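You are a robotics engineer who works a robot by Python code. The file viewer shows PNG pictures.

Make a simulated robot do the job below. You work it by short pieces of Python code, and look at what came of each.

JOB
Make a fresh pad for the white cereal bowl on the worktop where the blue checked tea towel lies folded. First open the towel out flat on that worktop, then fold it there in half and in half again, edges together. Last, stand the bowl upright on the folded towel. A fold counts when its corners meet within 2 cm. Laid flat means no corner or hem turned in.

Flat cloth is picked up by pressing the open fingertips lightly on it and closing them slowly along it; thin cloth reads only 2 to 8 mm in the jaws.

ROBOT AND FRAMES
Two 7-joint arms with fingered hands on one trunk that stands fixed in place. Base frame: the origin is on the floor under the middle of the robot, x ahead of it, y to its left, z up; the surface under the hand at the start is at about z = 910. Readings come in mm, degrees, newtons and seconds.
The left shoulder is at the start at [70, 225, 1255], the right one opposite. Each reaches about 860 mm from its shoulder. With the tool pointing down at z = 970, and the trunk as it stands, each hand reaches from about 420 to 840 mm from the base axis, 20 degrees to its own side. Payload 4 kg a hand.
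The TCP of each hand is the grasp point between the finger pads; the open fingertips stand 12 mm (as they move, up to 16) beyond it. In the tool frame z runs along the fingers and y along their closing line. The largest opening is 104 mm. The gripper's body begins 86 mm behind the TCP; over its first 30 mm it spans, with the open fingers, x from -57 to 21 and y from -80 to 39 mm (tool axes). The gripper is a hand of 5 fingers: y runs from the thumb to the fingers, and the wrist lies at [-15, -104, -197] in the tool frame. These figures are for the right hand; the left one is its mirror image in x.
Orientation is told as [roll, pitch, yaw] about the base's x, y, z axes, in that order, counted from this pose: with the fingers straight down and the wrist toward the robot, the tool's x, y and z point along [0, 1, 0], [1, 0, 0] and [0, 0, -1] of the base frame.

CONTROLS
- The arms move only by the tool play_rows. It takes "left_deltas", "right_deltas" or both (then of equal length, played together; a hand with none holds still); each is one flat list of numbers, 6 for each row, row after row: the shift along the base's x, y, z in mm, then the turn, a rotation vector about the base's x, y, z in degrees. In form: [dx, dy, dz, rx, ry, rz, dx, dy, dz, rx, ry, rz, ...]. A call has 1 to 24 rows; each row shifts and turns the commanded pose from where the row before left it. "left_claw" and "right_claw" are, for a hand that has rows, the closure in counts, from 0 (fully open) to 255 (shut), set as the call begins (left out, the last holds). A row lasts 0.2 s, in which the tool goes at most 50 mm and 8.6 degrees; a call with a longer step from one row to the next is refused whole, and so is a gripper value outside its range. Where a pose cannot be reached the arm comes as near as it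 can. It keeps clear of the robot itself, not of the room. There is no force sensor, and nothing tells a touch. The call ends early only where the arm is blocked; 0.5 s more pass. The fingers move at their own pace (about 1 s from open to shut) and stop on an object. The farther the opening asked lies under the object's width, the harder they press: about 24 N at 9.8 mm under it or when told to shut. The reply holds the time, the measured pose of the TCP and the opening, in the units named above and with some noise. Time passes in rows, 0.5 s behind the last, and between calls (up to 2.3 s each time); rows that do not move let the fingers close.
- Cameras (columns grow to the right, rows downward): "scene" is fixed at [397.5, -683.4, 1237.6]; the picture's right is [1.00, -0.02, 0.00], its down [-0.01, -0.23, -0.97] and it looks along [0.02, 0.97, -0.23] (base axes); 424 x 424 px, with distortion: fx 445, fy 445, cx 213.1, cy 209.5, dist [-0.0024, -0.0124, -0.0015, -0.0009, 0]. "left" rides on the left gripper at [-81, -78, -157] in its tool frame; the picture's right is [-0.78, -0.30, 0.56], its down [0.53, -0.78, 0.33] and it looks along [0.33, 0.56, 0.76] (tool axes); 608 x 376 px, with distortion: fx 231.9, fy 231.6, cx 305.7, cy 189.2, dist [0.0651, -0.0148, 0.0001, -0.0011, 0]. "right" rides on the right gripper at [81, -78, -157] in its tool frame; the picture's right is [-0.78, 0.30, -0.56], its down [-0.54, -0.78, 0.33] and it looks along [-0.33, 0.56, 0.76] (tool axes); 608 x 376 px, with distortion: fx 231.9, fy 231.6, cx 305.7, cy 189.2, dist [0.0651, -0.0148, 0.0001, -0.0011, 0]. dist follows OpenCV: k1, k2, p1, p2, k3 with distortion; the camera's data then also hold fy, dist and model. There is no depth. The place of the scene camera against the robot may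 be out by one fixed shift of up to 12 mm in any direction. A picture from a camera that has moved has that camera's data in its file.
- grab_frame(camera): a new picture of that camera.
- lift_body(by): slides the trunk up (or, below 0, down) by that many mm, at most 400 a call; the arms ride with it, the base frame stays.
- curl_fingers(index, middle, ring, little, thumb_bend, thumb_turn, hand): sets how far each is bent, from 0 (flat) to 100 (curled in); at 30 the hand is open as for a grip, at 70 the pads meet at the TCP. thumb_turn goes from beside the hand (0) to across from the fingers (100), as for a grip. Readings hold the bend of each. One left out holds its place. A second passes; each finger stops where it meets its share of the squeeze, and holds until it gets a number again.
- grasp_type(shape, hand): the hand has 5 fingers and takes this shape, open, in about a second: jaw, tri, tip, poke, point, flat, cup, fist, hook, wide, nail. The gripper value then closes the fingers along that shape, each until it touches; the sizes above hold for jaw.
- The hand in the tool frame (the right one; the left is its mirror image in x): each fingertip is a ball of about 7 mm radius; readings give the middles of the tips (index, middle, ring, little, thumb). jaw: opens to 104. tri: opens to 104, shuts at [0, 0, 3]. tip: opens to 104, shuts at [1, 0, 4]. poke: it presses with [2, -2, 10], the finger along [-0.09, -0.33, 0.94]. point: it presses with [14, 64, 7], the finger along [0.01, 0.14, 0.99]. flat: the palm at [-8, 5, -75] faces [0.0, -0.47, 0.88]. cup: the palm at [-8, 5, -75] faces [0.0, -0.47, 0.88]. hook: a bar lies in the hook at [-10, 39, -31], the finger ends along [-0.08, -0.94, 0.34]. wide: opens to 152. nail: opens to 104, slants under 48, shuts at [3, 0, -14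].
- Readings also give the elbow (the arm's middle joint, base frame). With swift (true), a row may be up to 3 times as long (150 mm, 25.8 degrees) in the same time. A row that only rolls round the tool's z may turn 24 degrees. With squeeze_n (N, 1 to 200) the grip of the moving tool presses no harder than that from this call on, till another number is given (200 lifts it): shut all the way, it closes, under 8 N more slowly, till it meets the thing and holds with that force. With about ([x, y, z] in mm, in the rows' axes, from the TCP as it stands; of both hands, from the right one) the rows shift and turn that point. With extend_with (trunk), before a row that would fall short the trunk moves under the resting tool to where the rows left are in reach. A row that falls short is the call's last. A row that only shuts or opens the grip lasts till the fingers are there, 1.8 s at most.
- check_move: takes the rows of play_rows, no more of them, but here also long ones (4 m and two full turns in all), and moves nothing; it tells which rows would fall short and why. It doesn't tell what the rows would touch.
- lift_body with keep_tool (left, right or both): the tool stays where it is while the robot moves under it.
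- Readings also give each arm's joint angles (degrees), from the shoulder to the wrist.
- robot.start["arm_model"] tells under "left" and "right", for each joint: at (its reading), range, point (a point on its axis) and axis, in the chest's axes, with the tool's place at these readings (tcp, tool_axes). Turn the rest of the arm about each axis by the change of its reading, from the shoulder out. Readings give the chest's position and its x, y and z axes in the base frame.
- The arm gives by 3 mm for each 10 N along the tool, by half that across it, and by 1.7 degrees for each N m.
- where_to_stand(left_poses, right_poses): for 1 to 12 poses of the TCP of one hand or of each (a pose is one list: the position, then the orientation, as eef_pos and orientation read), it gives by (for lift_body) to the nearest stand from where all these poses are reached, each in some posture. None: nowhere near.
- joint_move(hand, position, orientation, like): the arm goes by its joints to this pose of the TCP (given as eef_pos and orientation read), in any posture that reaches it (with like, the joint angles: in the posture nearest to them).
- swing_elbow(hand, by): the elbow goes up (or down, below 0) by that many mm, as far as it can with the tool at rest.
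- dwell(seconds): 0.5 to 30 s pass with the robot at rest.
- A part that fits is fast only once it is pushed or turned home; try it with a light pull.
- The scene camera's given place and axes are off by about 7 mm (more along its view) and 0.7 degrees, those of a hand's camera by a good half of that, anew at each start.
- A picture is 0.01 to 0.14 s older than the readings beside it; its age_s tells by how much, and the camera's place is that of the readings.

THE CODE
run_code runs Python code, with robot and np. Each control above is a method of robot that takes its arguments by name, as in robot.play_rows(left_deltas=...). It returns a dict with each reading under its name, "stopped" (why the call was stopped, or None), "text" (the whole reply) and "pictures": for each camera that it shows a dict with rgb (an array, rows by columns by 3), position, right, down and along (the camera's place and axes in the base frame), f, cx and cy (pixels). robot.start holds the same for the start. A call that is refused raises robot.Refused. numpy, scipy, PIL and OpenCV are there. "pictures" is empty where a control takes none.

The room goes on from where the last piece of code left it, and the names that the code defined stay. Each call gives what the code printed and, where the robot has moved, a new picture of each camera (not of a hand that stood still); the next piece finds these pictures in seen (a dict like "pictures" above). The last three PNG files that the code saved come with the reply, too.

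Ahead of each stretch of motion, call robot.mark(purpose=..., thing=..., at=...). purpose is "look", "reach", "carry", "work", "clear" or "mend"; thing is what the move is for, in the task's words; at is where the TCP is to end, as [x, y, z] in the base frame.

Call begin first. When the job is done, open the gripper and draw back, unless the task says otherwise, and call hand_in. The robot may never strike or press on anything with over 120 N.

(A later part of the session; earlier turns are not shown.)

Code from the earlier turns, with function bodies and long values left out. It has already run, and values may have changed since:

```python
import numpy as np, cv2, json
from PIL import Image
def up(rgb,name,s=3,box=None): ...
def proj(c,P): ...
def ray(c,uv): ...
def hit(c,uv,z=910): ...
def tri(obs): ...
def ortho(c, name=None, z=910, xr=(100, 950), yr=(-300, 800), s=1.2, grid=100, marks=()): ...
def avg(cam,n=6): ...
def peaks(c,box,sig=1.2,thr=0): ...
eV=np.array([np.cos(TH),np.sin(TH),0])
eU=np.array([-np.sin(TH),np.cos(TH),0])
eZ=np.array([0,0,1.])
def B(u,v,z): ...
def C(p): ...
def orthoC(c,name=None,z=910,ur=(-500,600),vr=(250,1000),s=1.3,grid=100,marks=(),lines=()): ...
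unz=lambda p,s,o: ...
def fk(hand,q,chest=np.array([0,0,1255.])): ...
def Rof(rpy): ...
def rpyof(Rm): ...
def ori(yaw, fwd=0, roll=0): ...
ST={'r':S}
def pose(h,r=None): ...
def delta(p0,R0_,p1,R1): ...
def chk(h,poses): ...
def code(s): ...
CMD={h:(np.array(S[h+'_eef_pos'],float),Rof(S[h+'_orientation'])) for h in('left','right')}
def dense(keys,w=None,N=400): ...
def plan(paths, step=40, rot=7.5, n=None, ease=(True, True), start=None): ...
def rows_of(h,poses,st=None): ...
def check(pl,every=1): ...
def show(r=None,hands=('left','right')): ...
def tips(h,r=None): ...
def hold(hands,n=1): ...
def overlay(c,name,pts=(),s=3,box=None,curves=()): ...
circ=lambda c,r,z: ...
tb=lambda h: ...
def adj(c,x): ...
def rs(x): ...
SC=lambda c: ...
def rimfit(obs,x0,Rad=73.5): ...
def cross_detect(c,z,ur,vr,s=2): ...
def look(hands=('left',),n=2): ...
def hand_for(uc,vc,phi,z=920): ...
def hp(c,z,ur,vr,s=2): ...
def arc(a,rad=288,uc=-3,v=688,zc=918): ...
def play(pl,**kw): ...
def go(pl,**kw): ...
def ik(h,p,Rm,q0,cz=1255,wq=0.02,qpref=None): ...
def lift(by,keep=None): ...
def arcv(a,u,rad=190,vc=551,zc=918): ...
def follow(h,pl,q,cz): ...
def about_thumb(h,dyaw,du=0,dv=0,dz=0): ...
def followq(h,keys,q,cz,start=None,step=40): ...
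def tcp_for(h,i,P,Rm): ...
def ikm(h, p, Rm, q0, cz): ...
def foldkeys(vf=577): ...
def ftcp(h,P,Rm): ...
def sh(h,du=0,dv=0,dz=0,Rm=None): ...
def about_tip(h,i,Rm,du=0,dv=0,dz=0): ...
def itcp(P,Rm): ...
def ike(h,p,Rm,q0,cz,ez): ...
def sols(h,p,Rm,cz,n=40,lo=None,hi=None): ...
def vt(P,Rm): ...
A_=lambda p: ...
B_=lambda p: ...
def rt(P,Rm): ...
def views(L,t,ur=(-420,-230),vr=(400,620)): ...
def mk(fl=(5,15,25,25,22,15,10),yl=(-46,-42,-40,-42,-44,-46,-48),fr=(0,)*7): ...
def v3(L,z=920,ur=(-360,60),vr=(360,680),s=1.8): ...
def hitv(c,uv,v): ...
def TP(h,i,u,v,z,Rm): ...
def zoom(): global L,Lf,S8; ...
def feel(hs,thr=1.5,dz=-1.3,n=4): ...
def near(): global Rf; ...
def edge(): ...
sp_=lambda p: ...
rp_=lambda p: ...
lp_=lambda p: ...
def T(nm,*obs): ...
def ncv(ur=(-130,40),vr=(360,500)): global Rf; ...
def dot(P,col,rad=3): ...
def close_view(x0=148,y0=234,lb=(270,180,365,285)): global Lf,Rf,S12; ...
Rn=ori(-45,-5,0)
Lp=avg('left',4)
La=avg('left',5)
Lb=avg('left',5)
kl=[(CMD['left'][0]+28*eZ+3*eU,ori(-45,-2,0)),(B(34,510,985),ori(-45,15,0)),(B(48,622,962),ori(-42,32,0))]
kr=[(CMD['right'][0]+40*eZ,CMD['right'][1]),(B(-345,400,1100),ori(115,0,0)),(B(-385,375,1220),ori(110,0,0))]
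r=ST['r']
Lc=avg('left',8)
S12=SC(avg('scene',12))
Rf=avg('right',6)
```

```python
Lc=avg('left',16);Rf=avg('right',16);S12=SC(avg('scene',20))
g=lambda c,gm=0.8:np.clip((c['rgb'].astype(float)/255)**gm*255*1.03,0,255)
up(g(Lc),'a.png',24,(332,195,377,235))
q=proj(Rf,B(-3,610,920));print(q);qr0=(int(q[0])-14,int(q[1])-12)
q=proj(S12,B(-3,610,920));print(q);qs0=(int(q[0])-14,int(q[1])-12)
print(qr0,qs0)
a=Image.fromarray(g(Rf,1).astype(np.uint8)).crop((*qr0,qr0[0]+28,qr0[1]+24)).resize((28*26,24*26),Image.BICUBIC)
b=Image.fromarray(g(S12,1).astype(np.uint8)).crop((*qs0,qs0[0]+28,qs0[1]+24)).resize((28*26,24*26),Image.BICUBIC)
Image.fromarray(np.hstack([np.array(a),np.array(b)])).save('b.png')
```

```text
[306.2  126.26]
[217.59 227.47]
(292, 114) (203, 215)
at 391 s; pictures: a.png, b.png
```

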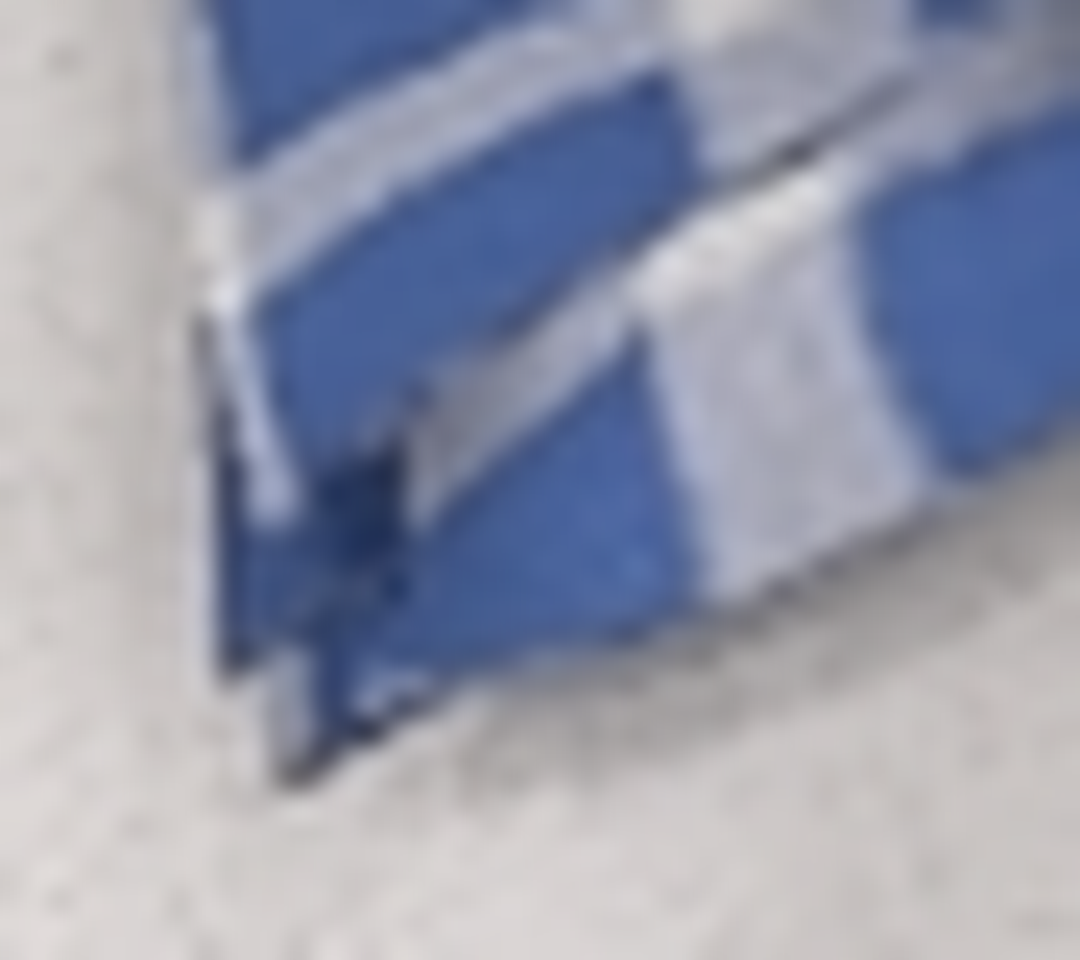

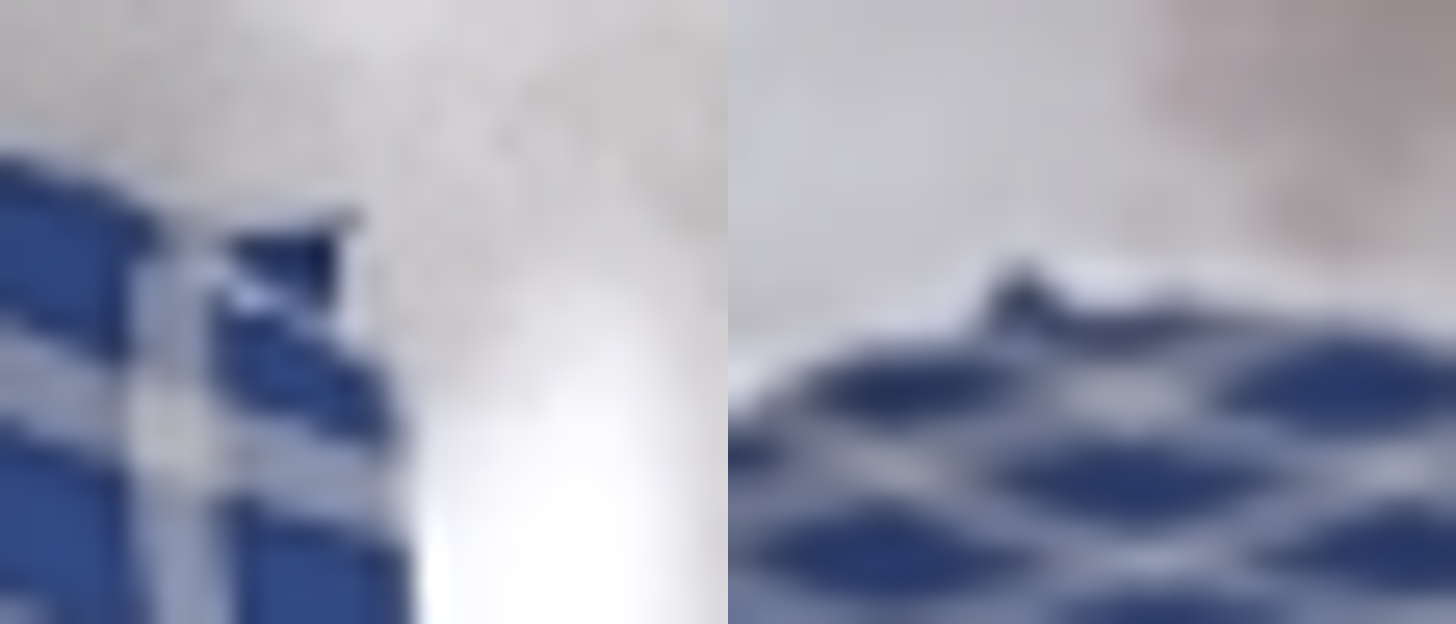

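```python
lc=lambda p:(332+p[0]/24-.5,195+p[1]/24-.5)
rc=lambda p:(292+p[0]/26-.5,114+p[1]/26-.5)
sc_=lambda p:(203+p[0]/26-.5,215+p[1]/26-.5)
T('A LR',(Lc,lc((345,705))),(Rf,rc((362,208))))
T('A LS',(Lc,lc((345,705))),(S12,sc_((294,258))))
T('D LR',(Lc,lc((280,530))),(Rf,rc((392,385))))
T('D LS',(Lc,lc((280,530))),(S12,sc_((462,305))))
T('x11 LR',(Lc,lc((735,10))),(Rf,rc((180,435))))
T('x11 LS',(Lc,lc((735,10))),(S12,sc_((400,395))))
for nm,p in (('A',(345,705)),('B',(228,685)),('C',(290,790)),('D',(280,530))):
    print(nm,[ (z,)+tuple(C(hit(Lc,lc(p),z)).round(1)[:2]) for z in (911,915,919,923,927)])
lpp=lambda p:(250+p[0]/8-.5,130+p[1]/8-.5)
for nm,p in (('A',(450,822)),('B',(355,755)),('C',(398,805))):
    print('pressed',nm,[ (z,)+tuple(C(hit(Lp,lpp(p),z)).round(1)[:2]) for z in (911,915,919,923)])
T('C two left views',(Lc,lc((290,790))),(Lp,lpp((398,805))))
```

```text
A LR [  9.9 606.4 923.7] [0.5 0.5]
A LS [  9.3 607.8 925.2] [1.6 1.6]
D LR [ -9.7 611.2 920. ] [0.3 0.3]
D LS [ -9.  612.  922.4] [1.9 1.9]
x11 LR [-26.7 583.2 920.6] [1.7 1.7]
x11 LS [-26.2 585.  922.9] [1.1 1.1]
A [(911, np.float64(-8.7), np.float64(614.3)), (915, np.float64(-3.0), np.float64(612.0)), (919, np.float64(2.8), np.float64(609.7)), (923, np.float64(8.5), np.float64(607.4)), (927, np.float64(14.2), np.float64(605.1))]
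B [(911, np.float64(-14.5), np.float64(620.4)), (915, np.float64(-8.6), np.float64(617.9)), (919, np.float64(-2.7), np.float64(615.4)), (923, np.float64(3.2), np.float64(613.0)), (927, np.float64(9.1), np.float64(610.5))]
C [(911, np.float64(-4.9), np.float64(617.5)), (915, np.float64(0.7), np.float64(615.1)), (919, np.float64(6.3), np.float64(612.8)), (923, np.float64(11.9), np.float64(610.4)), (927, np.float64(17.5), np.float64(608.0))]
D [(911, np.float64(-23.7), np.float64(616.9)), (915, np.float64(-17.6), np.float64(614.5)), (919, np.float64(-11.4), np.float64(612.1)), (923, np.float64(-5.3), np.float64(609.8)), (927, np.float64(0.9), np.float64(607.4))]
pressed A [(911, np.float64(0.8), np.float64(611.9)), (915, np.float64(2.4), np.float64(609.8)), (919, np.float64(4.0), np.float64(607.8)), (923, np.float64(5.6), np.float64(605.7))]
pressed B [(911, np.float64(-12.6), np.float64(620.4)), (915, np.float64(-10.7), np.float64(618.2)), (919, np.float64(-8.8), np.float64(616.0)), (923, np.float64(-6.9), np.float64(613.7))]
pressed C [(911, np.float64(-4.3), np.float64(617.3)), (915, np.float64(-2.6), np.float64(615.2)), (919, np.float64(-0.9), np.float64(613.0)), (923, np.float64(0.9), np.float64(610.9))]
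C two left views [ -4.  617.1 911.6] [0.1 0.1]
at 391 s; pictures: none, as the robot has not moved
```

```python
Rn=ori(-45,-18,0)
robot.mark(purpose='work',thing='inner far corner of the tea towel, evening it',at=[float(x) for x in TP('left',0,5,603,920,Rn)[0]])
go(plan({'left':[TP('left',0,24,622,958,ori(-44,8,0)),TP('left',0,22,622,944,Rn)]},step=20));show(hands=('left',));print(tips('left').round(1))
Ld=avg('left',16);print(C(Ld['position']))
q=proj(Ld,B(-3,610,917));ld0=(int(q[0])-24,int(q[1])-26);print(ld0)
up(g(Ld),'a.png',20,(*ld0,ld0[0]+56,ld0[1]+48))
orthoC(Ld,'b.png',z=917,ur=(-60,30),vr=(520,640),s=8,grid=10);
```

```text
t 393.0 stopped None chest [-0.1, 0.9, 1407.5]
left uvz [ 43.2 623.6 956.6] rpy [0.1, 18.3, -44.6] err(uvz) [1.  0.8 0. ] open 29.6 bend [57.0, 93.0, 95.0, 96.0, 57.0, 100.0] 
   q [4.9, 66.8, -22.5, 87.8, 79.6, -59.1, -43.2] elbow uvz [ 299.  445. 1273.]
[[  23.1  622.9  943.9]
 [  31.1  633.1 1002.6]
 [  32.8  648.5 1010.5]
 [  31.4  660.3 1017.3]
 [  66.6  623.3  961.2]]
[  65.97  542.85 1129.5 ]
(290, 155)
at 393 s; pictures: scene, left, a.png, b.png
```

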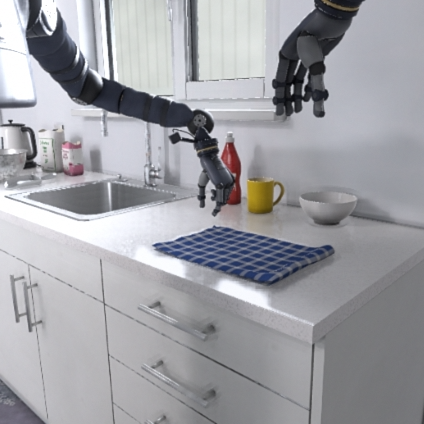

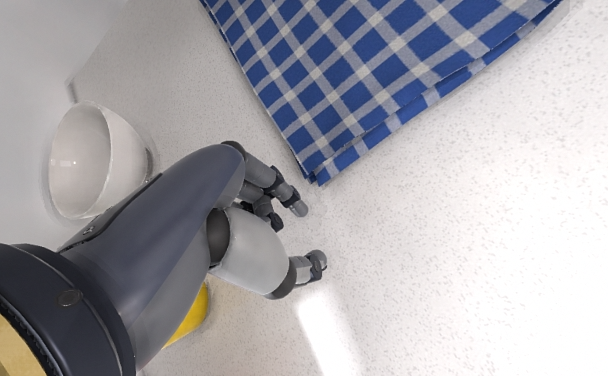

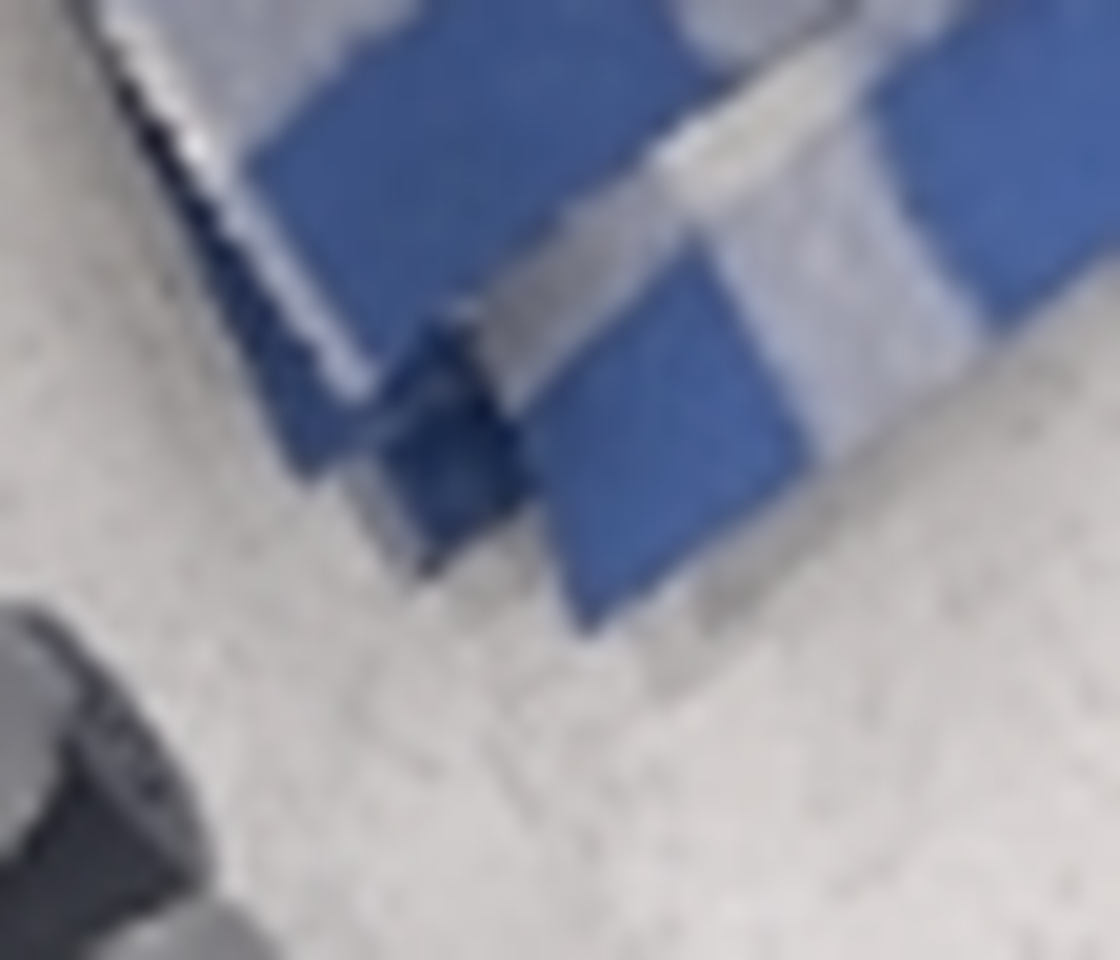

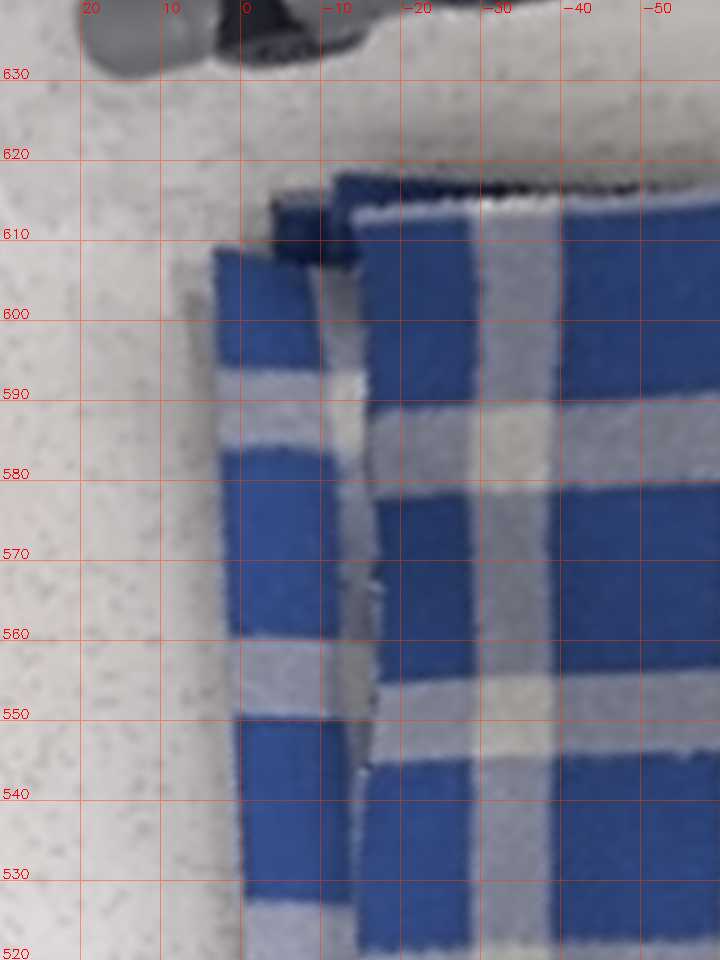

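```python
ld=lambda p:(ld0[0]+p[0]/20-.5,ld0[1]+p[1]/20-.5)
import itertools
obs={'A':((345,705),(588,640)),'B':((228,685),(305,490)),'C':((290,790),(420,588)),'D':((280,530),(358,405))}
PC={}
for k,(a_,b_) in obs.items():
    P,e=tri([(Lc,lc(a_)),(Ld,ld(b_))]);PC[k]=C(P);print(k,PC[k].round(1),np.round(e,2))
for a_,b_ in itertools.combinations('ABCD',2):
    d=PC[a_]-PC[b_];print(a_,b_,'planar %.1f  3D %.1f'%(np.hypot(*d[:2]),np.linalg.norm(d)))
```

```text
A [  4.4 608.4 920.1] [0.57 0.57]
B [-13.7 620.1 911.5] [0.02 0.02]
C [ -6.  617.8 910.2] [0.21 0.21]
D [-13.6 613.1 917.6] [0.13 0.13]
A B planar 21.5  3D 23.2
A C planar 14.0  3D 17.1
A D planar 18.6  3D 18.8
B C planar 8.0  3D 8.1
B D planar 7.0  3D 9.2
C D planar 8.9  3D 11.6
at 393 s; pictures: none, as the robot has not moved
```

```python
Rn=ori(-45,24,0)
robot.mark(purpose='work',thing='inner far corner of the tea towel, evening it',at=[float(x) for x in TP('left',4,-6,607,918,Rn)[0]])
go(plan({'left':[TP('left',4,22,610,950,ori(-45,10,0)),TP('left',4,4,602,936,Rn),TP('left',4,3,602,925,Rn),TP('left',4,3,602,918,Rn)]},step=16))
show(hands=('left',));print(tips('left').round(1))
def cview(name='a.png',ur=(-60,30),vr=(560,640),z=915):
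    c=avg('left',8)
    orthoC(c,'b.png',z=z,ur=ur,vr=vr,s=8,grid=10,marks=[tuple(x[:2]) for x in tips('left')[[0,4]]])
    q=proj(c,B(-5,605,917));o_=(int(q[0])-36,int(q[1])-40)
    up(g(c),name,14,(*o_,o_[0]+80,o_[1]+72));return c,o_
c_,o_=cview()
```

```text
t 395.2 stopped None chest [-0.7, -0.3, 1407.1]
left uvz [-16.5 605.  930.1] rpy [0.1, -24.0, -45.1] err(uvz) [ 0.8  2.9 -0.2] open 29.9 bend [57.0, 93.0, 95.0, 96.0, 58.0, 100.0] 
   q [-10.4, 47.8, 1.0, 74.2, 119.2, -53.1, -94.2] elbow uvz [ 298.  370. 1184.]
[[-40.  604.2 934.3]
 [  5.4 614.5 972.3]
 [ 11.9 629.9 977. ]
 [ 15.3 641.6 983.2]
 [  1.1 605.4 919.7]]
at 395 s; pictures: scene, left, b.png, a.png
```

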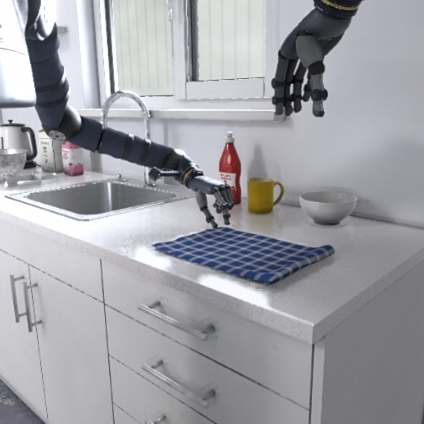

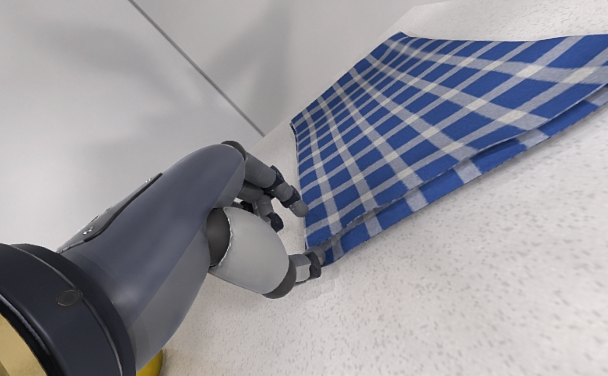

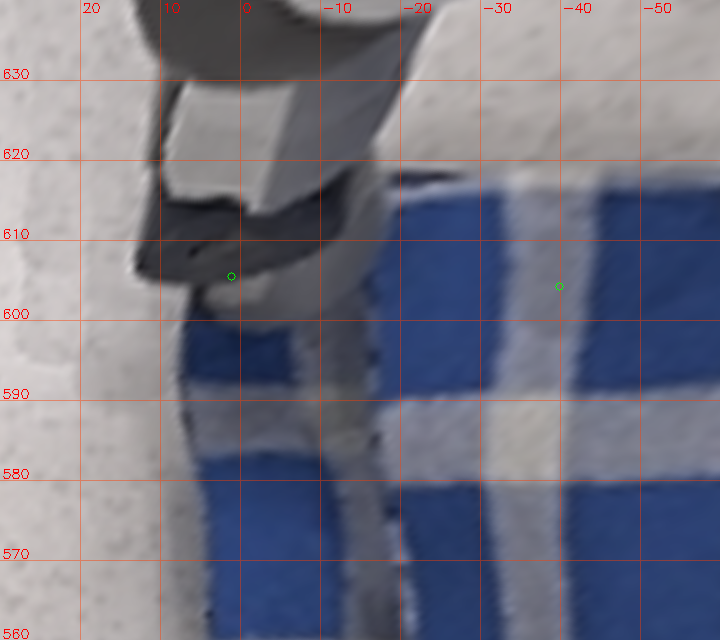

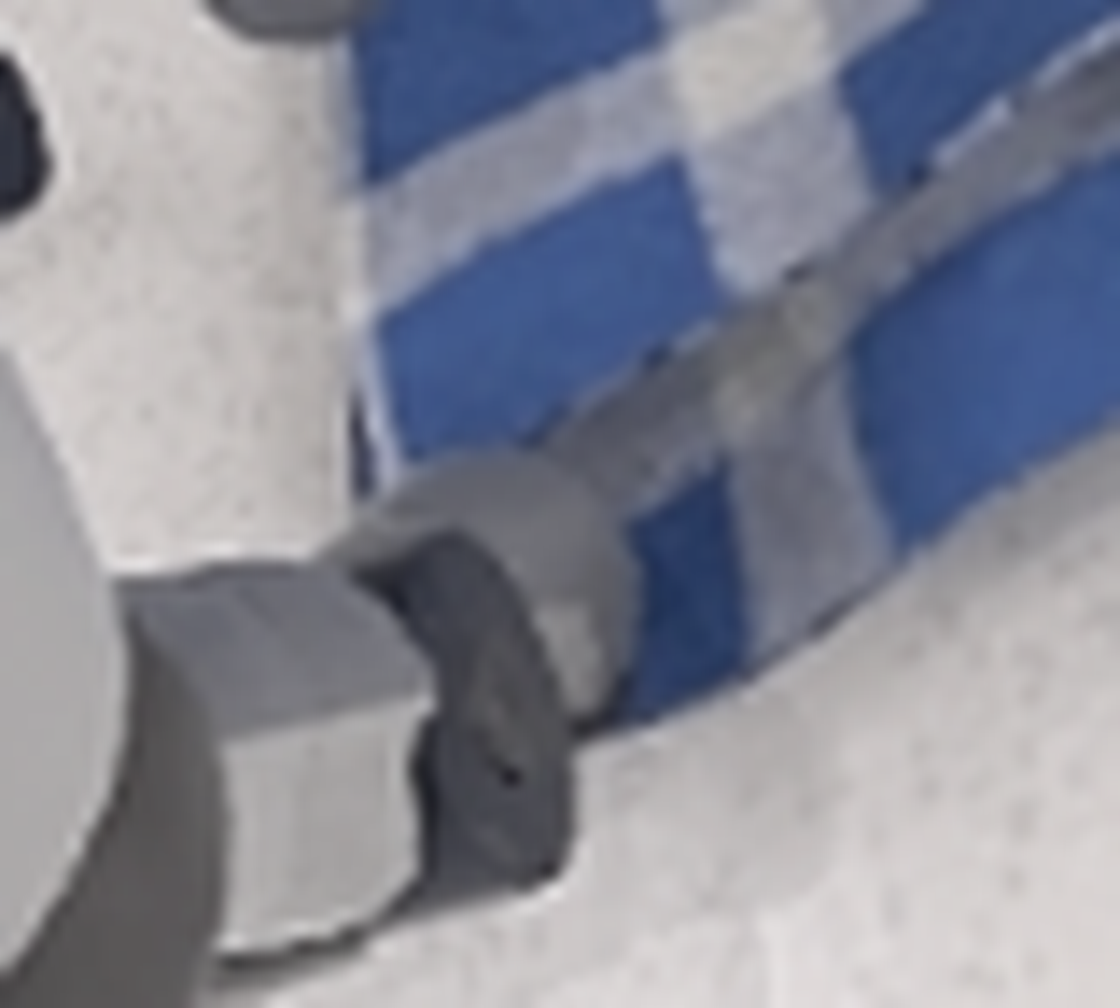

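```python
show(hands=['left'])
print(CMD)
```

```text
t 395.2 stopped None chest [-0.7, -0.3, 1407.1]
left uvz [-16.5 605.  930.1] rpy [0.1, -24.0, -45.1] err(uvz) [ 0.8  2.9 -0.2] open 29.9 bend [57.0, 93.0, 95.0, 96.0, 58.0, 100.0] 
   q [-10.4, 47.8, 1.0, 74.2, 119.2, -53.1, -94.2] elbow uvz [ 298.  370. 1184.]
{'left': (array([438.01, 413.49, 930.34]), array([[ 0.71,  0.65,  0.29],
       [ 0.71, -0.65, -0.29],
       [ 0.  ,  0.41, -0.91]])), 'right': (array([ 537.4 ,   -7.07, 1220.  ]), array([[-0.94, -0.34,  0.  ],
       [-0.34,  0.94,  0.  ],
       [-0.  ,  0.  , -1.  ]]))}
at 395 s; pictures: none, as the robot has not moved
```

```python
print(tips('left').round(1))
c0,o0=cview()
up(g(c0),'c.png',2)
```

```text
[[-40.  604.2 934.3]
 [  5.4 614.5 972.3]
 [ 11.9 629.9 977. ]
 [ 15.3 641.6 983.2]
 [  1.1 605.4 919.7]]
at 395 s; pictures: b.png, a.png, c.png
```

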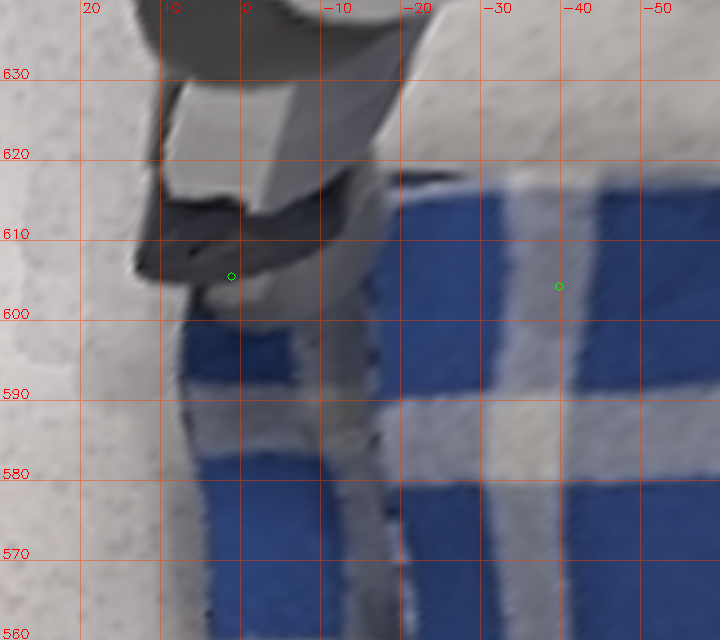

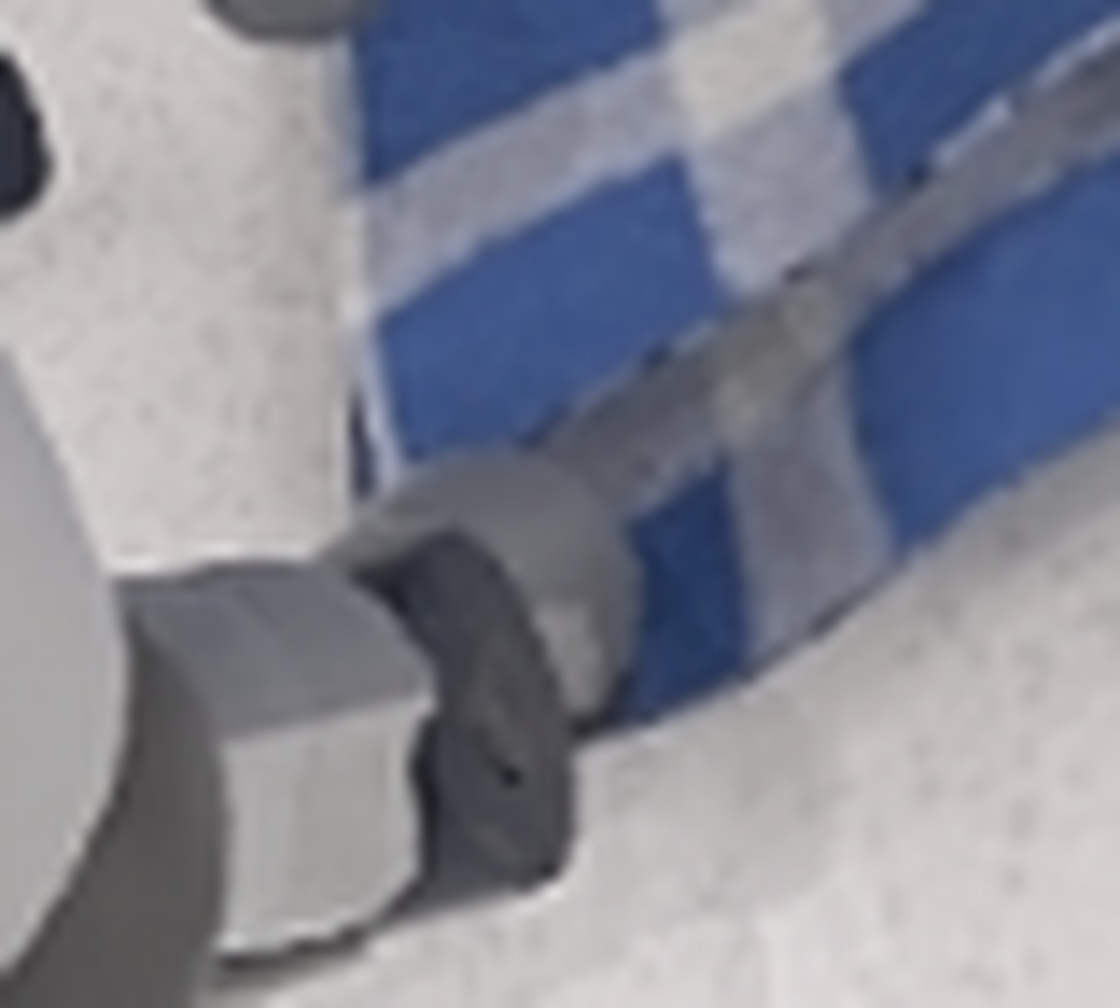

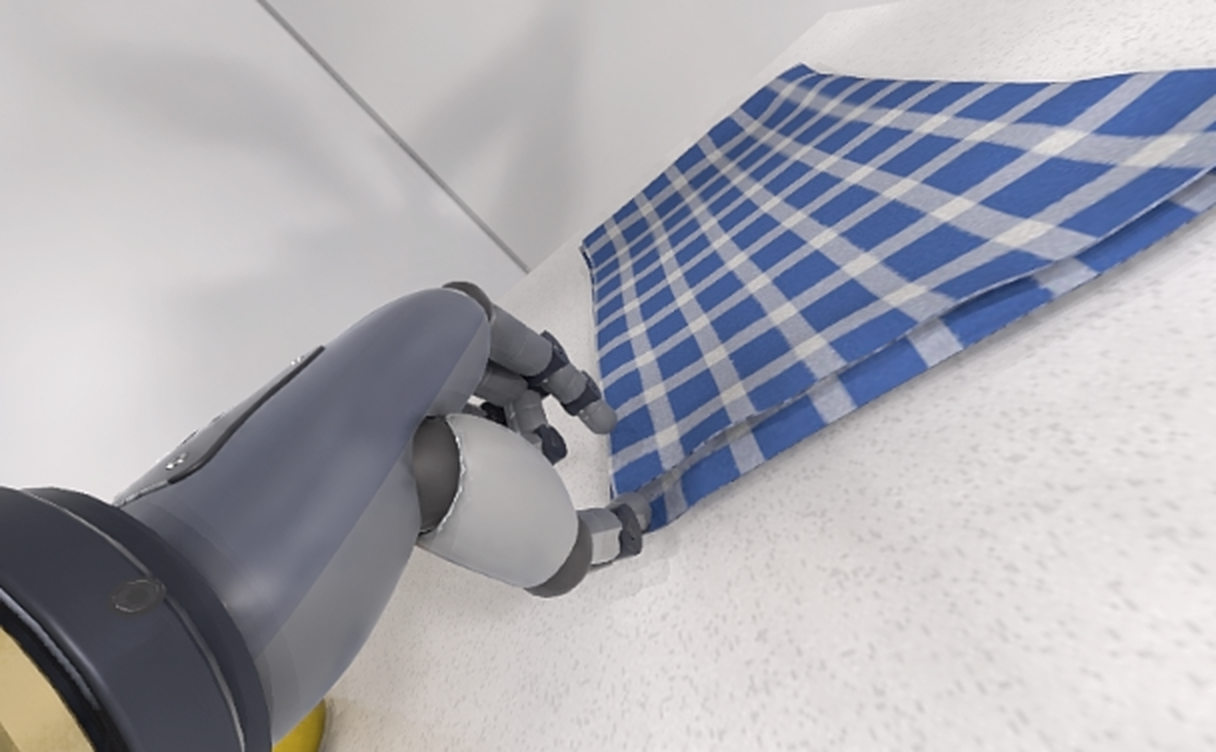

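```python
robot.mark(purpose='work',thing='tea towel corner',at=list(np.round(sh('left',-7,4,-1.2)[0],1)))
pl=plan({'left':[sh('left',0,0,-1.2)]},n=1)
p1=sh('left',0,0,-1.2)[0];Rm=CMD['left'][1]
pl['left']+= [(p1+(k/3)*(-7*eU+4*eV),Rm) for k in (1,2,3)]
play(pl)
show(hands=['left']);print(tips('left')[[0,4]].round(1))
c1,o1=cview()
```

```text
t 396.5 stopped None chest [-0.8, -0.8, 1407.0]
left uvz [-25.5 606.7 934.2] rpy [0.0, -23.9, -45.0] err(uvz) [-1.1  0.6  5.1] open 30.6 bend [57.0, 93.0, 95.0, 96.0, 57.0, 100.0] 
   q [-8.6, 47.7, -0.1, 73.7, 118.5, -53.0, -93.2] elbow uvz [ 292.  370. 1184.]
[[-48.9 605.9 938.3]
 [ -4.5 605.5 921.8]]
at 396 s; pictures: scene, left, b.png, a.png
```

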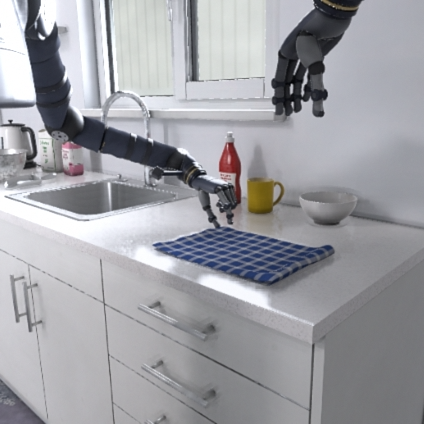

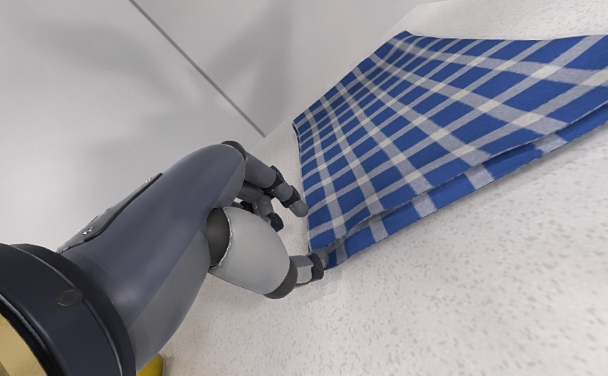

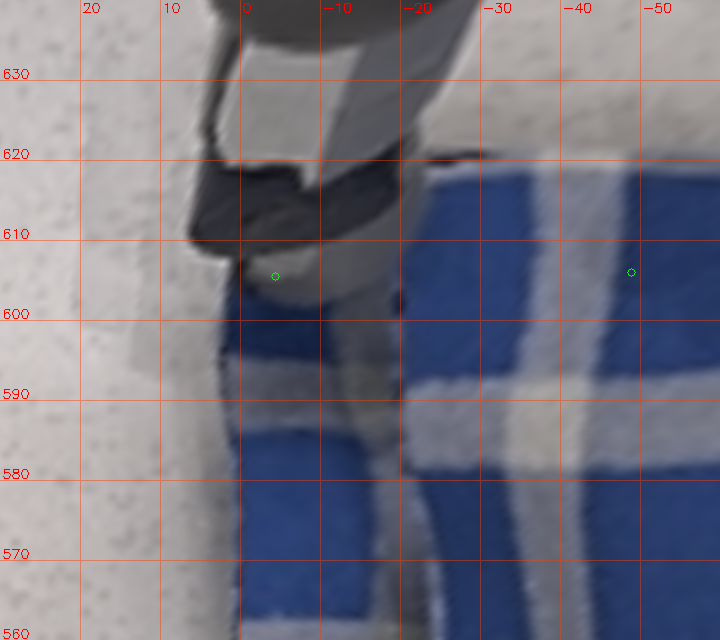

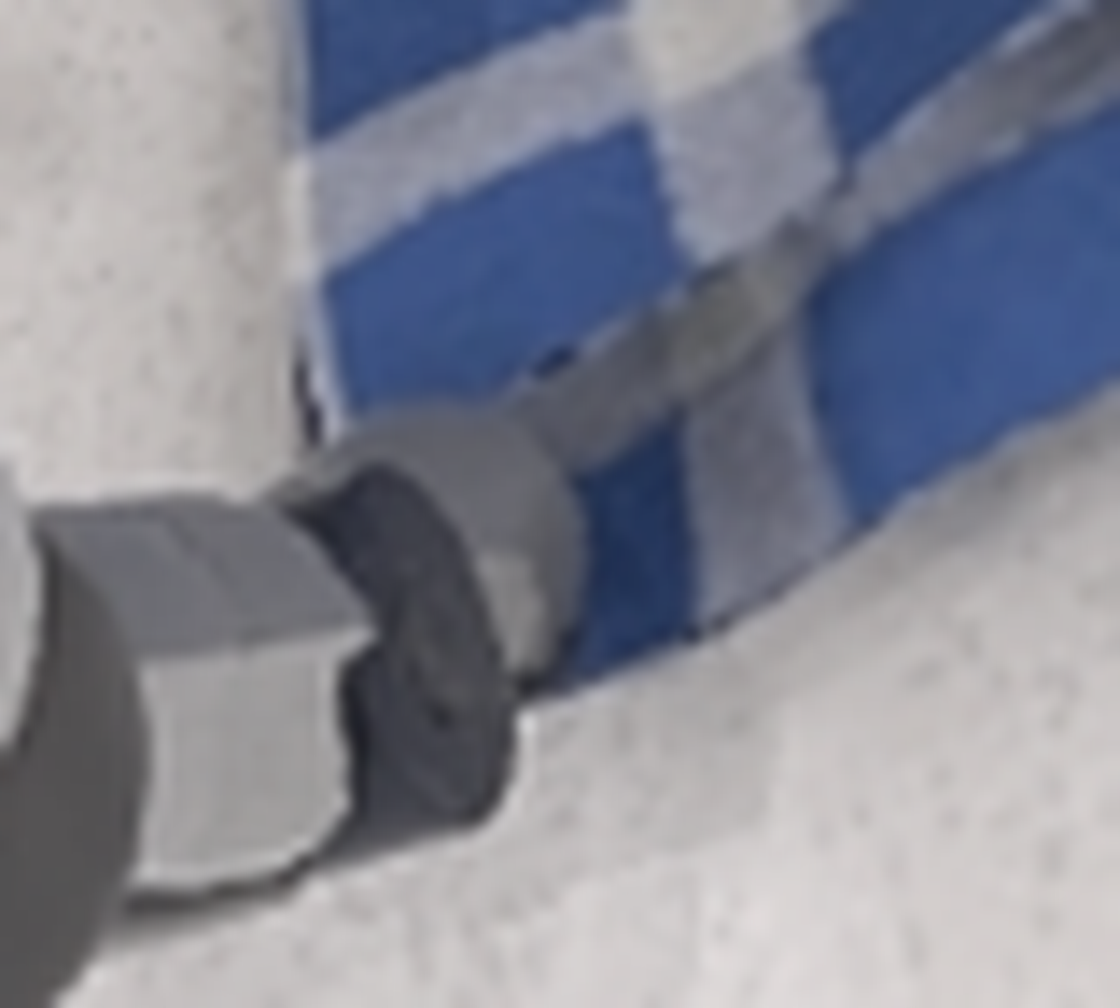

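```python
def shift(ca,cb,z,ur,vr,s=4):
    a=orthoC(ca,None,z=z,ur=ur,vr=vr,s=s,grid=0).astype(np.float32).mean(2);b=orthoC(cb,None,z=z,ur=ur,vr=vr,s=s,grid=0).astype(np.float32).mean(2)
    a-=cv2.GaussianBlur(a,(0,0),6*s);b-=cv2.GaussianBlur(b,(0,0),6*s)
    m=int(9*s);res=cv2.matchTemplate(b,a[m:-m,m:-m],cv2.TM_CCOEFF_NORMED);_,mx,_,l=cv2.minMaxLoc(res)
    return (-(l[0]-m)/s,-(l[1]-m)/s,round(mx,2))
print('table',shift(c0,c1,910,(20,80),(520,590)),shift(c0,c1,910,(20,80),(440,520)))
for ur,vr in [((-80,-20),(560,615)),((-80,-20),(480,550)),((-80,-20),(400,470)),((-180,-90),(540,612)),((-180,-90),(410,490)),((-300,-190),(520,610))]:
    print(ur,vr,shift(c0,c1,918,ur,vr))
cr=avg('right',6)
orthoC(cr,'c.png',z=917,ur=(-360,50),vr=(360,660),s=3,grid=50)
a=orthoC(c0,None,z=914,ur=(-60,30),vr=(380,640),s=4,grid=20);b=orthoC(c1,None,z=914,ur=(-60,30),vr=(380,640),s=4,grid=20)
Image.fromarray(np.hstack([a,b])).save('a.png')
r=robot.grab_frame(camera='left');print({k:r[k] for k in r if k.startswith('left_') and 'pos' in k or k=='left_fingertips'})
```

```text
table (-2.75, 1.25, 0.48) (-3.25, 8.75, 0.99)
(-80, -20) (560, 615) (-3.25, 2.0, 0.97)
(-80, -20) (480, 550) (-1.75, 1.5, 0.94)
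(-80, -20) (400, 470) (-0.25, 1.75, 0.97)
(-180, -90) (540, 612) (-1.0, 1.0, 0.98)
(-180, -90) (410, 490) (-0.25, 1.0, 0.99)
(-300, -190) (520, 610) (0.0, 0.75, 0.99)
{}
at 396 s; pictures: c.png, a.png
```

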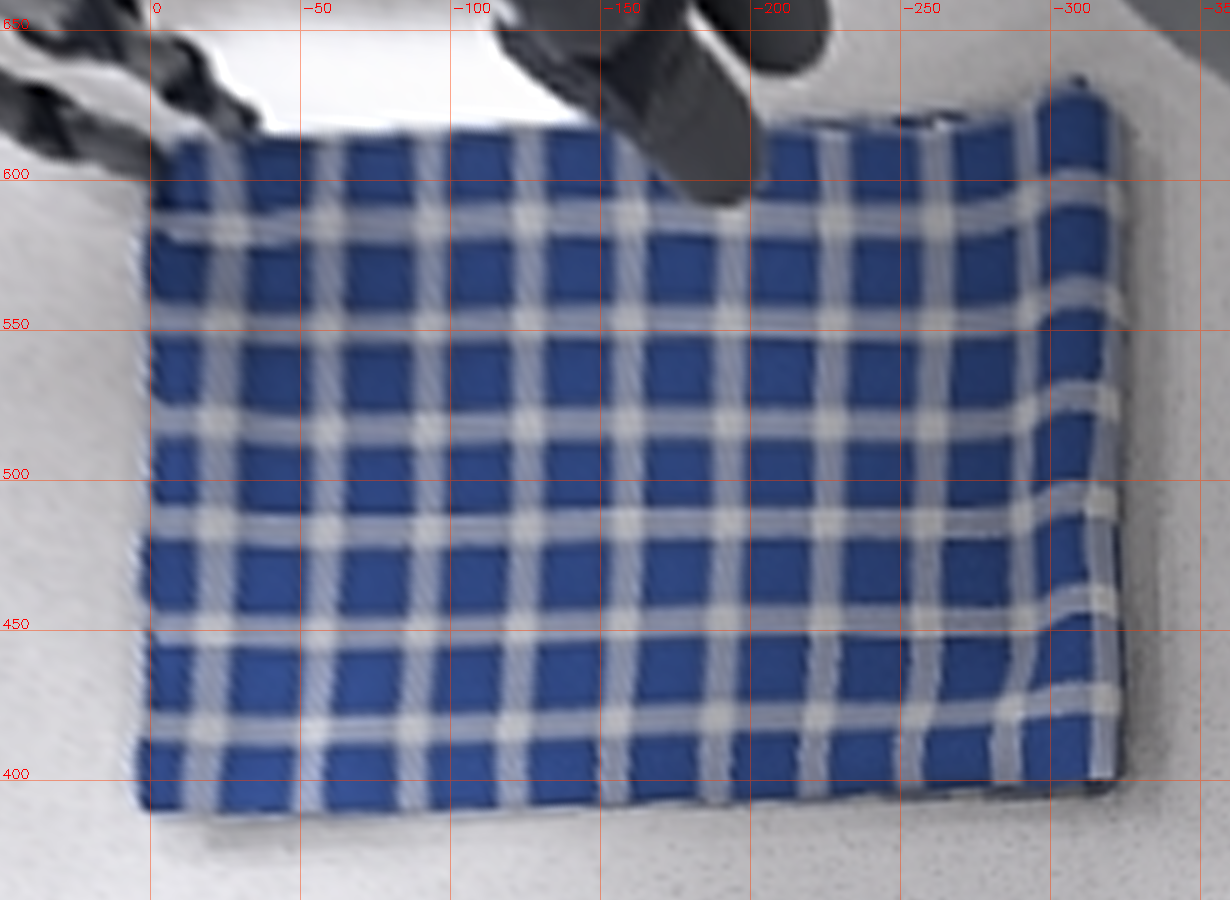

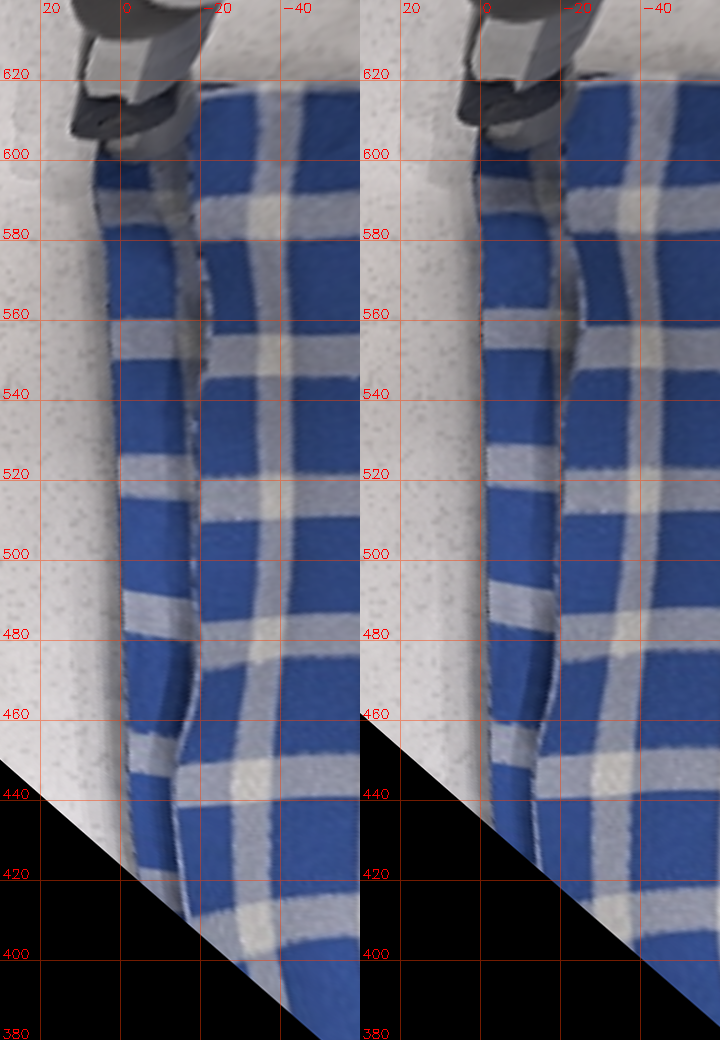

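```python
p1=CMD['left'][0];Rm=CMD['left'][1]
pl={'left':[(p1+(k/2)*(-3*eU+2.5*eV),Rm) for k in (1,2)]}
play(pl)
show(hands=['left']);print(tips('left')[[0,4]].round(1))
c2,o2=cview('c.png')
robot.mark(purpose='clear',thing='tea towel corner',at=list(np.round(B(48,622,962),1)))
go(plan({'left':[sh('left',0,0,14),sh('left',10,2,26),(B(48,622,962),ori(-42,32,0))]},step=22))
show(hands=['left'])
cL,oL=cview();print(oL)
```

```text
t 397.3 stopped None chest [-1.6, -1.1, 1406.8]
left uvz [-27.4 609.7 932.8] rpy [0.0, -23.9, -45.0] err(uvz) [-0.1  1.1  3.7] open 29.8 bend [57.0, 93.0, 95.0, 96.0, 57.0, 100.0] 
   q [-7.7, 47.6, -0.5, 73.2, 118.2, -53.1, -92.9] elbow uvz [ 289.  376. 1184.]
[[-50.9 608.9 936.9]
 [ -7.7 609.7 919.8]]
t 399.0 stopped None chest [0.3, 0.8, 1407.8]
left uvz [ 48.7 622.7 961.3] rpy [-0.1, -32.2, -42.2] err(uvz) [ 0.7  0.7 -0.7] open 29.0 bend [57.0, 93.0, 95.0, 96.0, 58.0, 100.0] 
   q [-16.9, 47.7, 13.4, 68.0, 130.1, -63.9, -103.4] elbow uvz [ 315.  353. 1191.]
(314, 176)
at 399 s; pictures: scene, left, c.png, b.png, a.png
```

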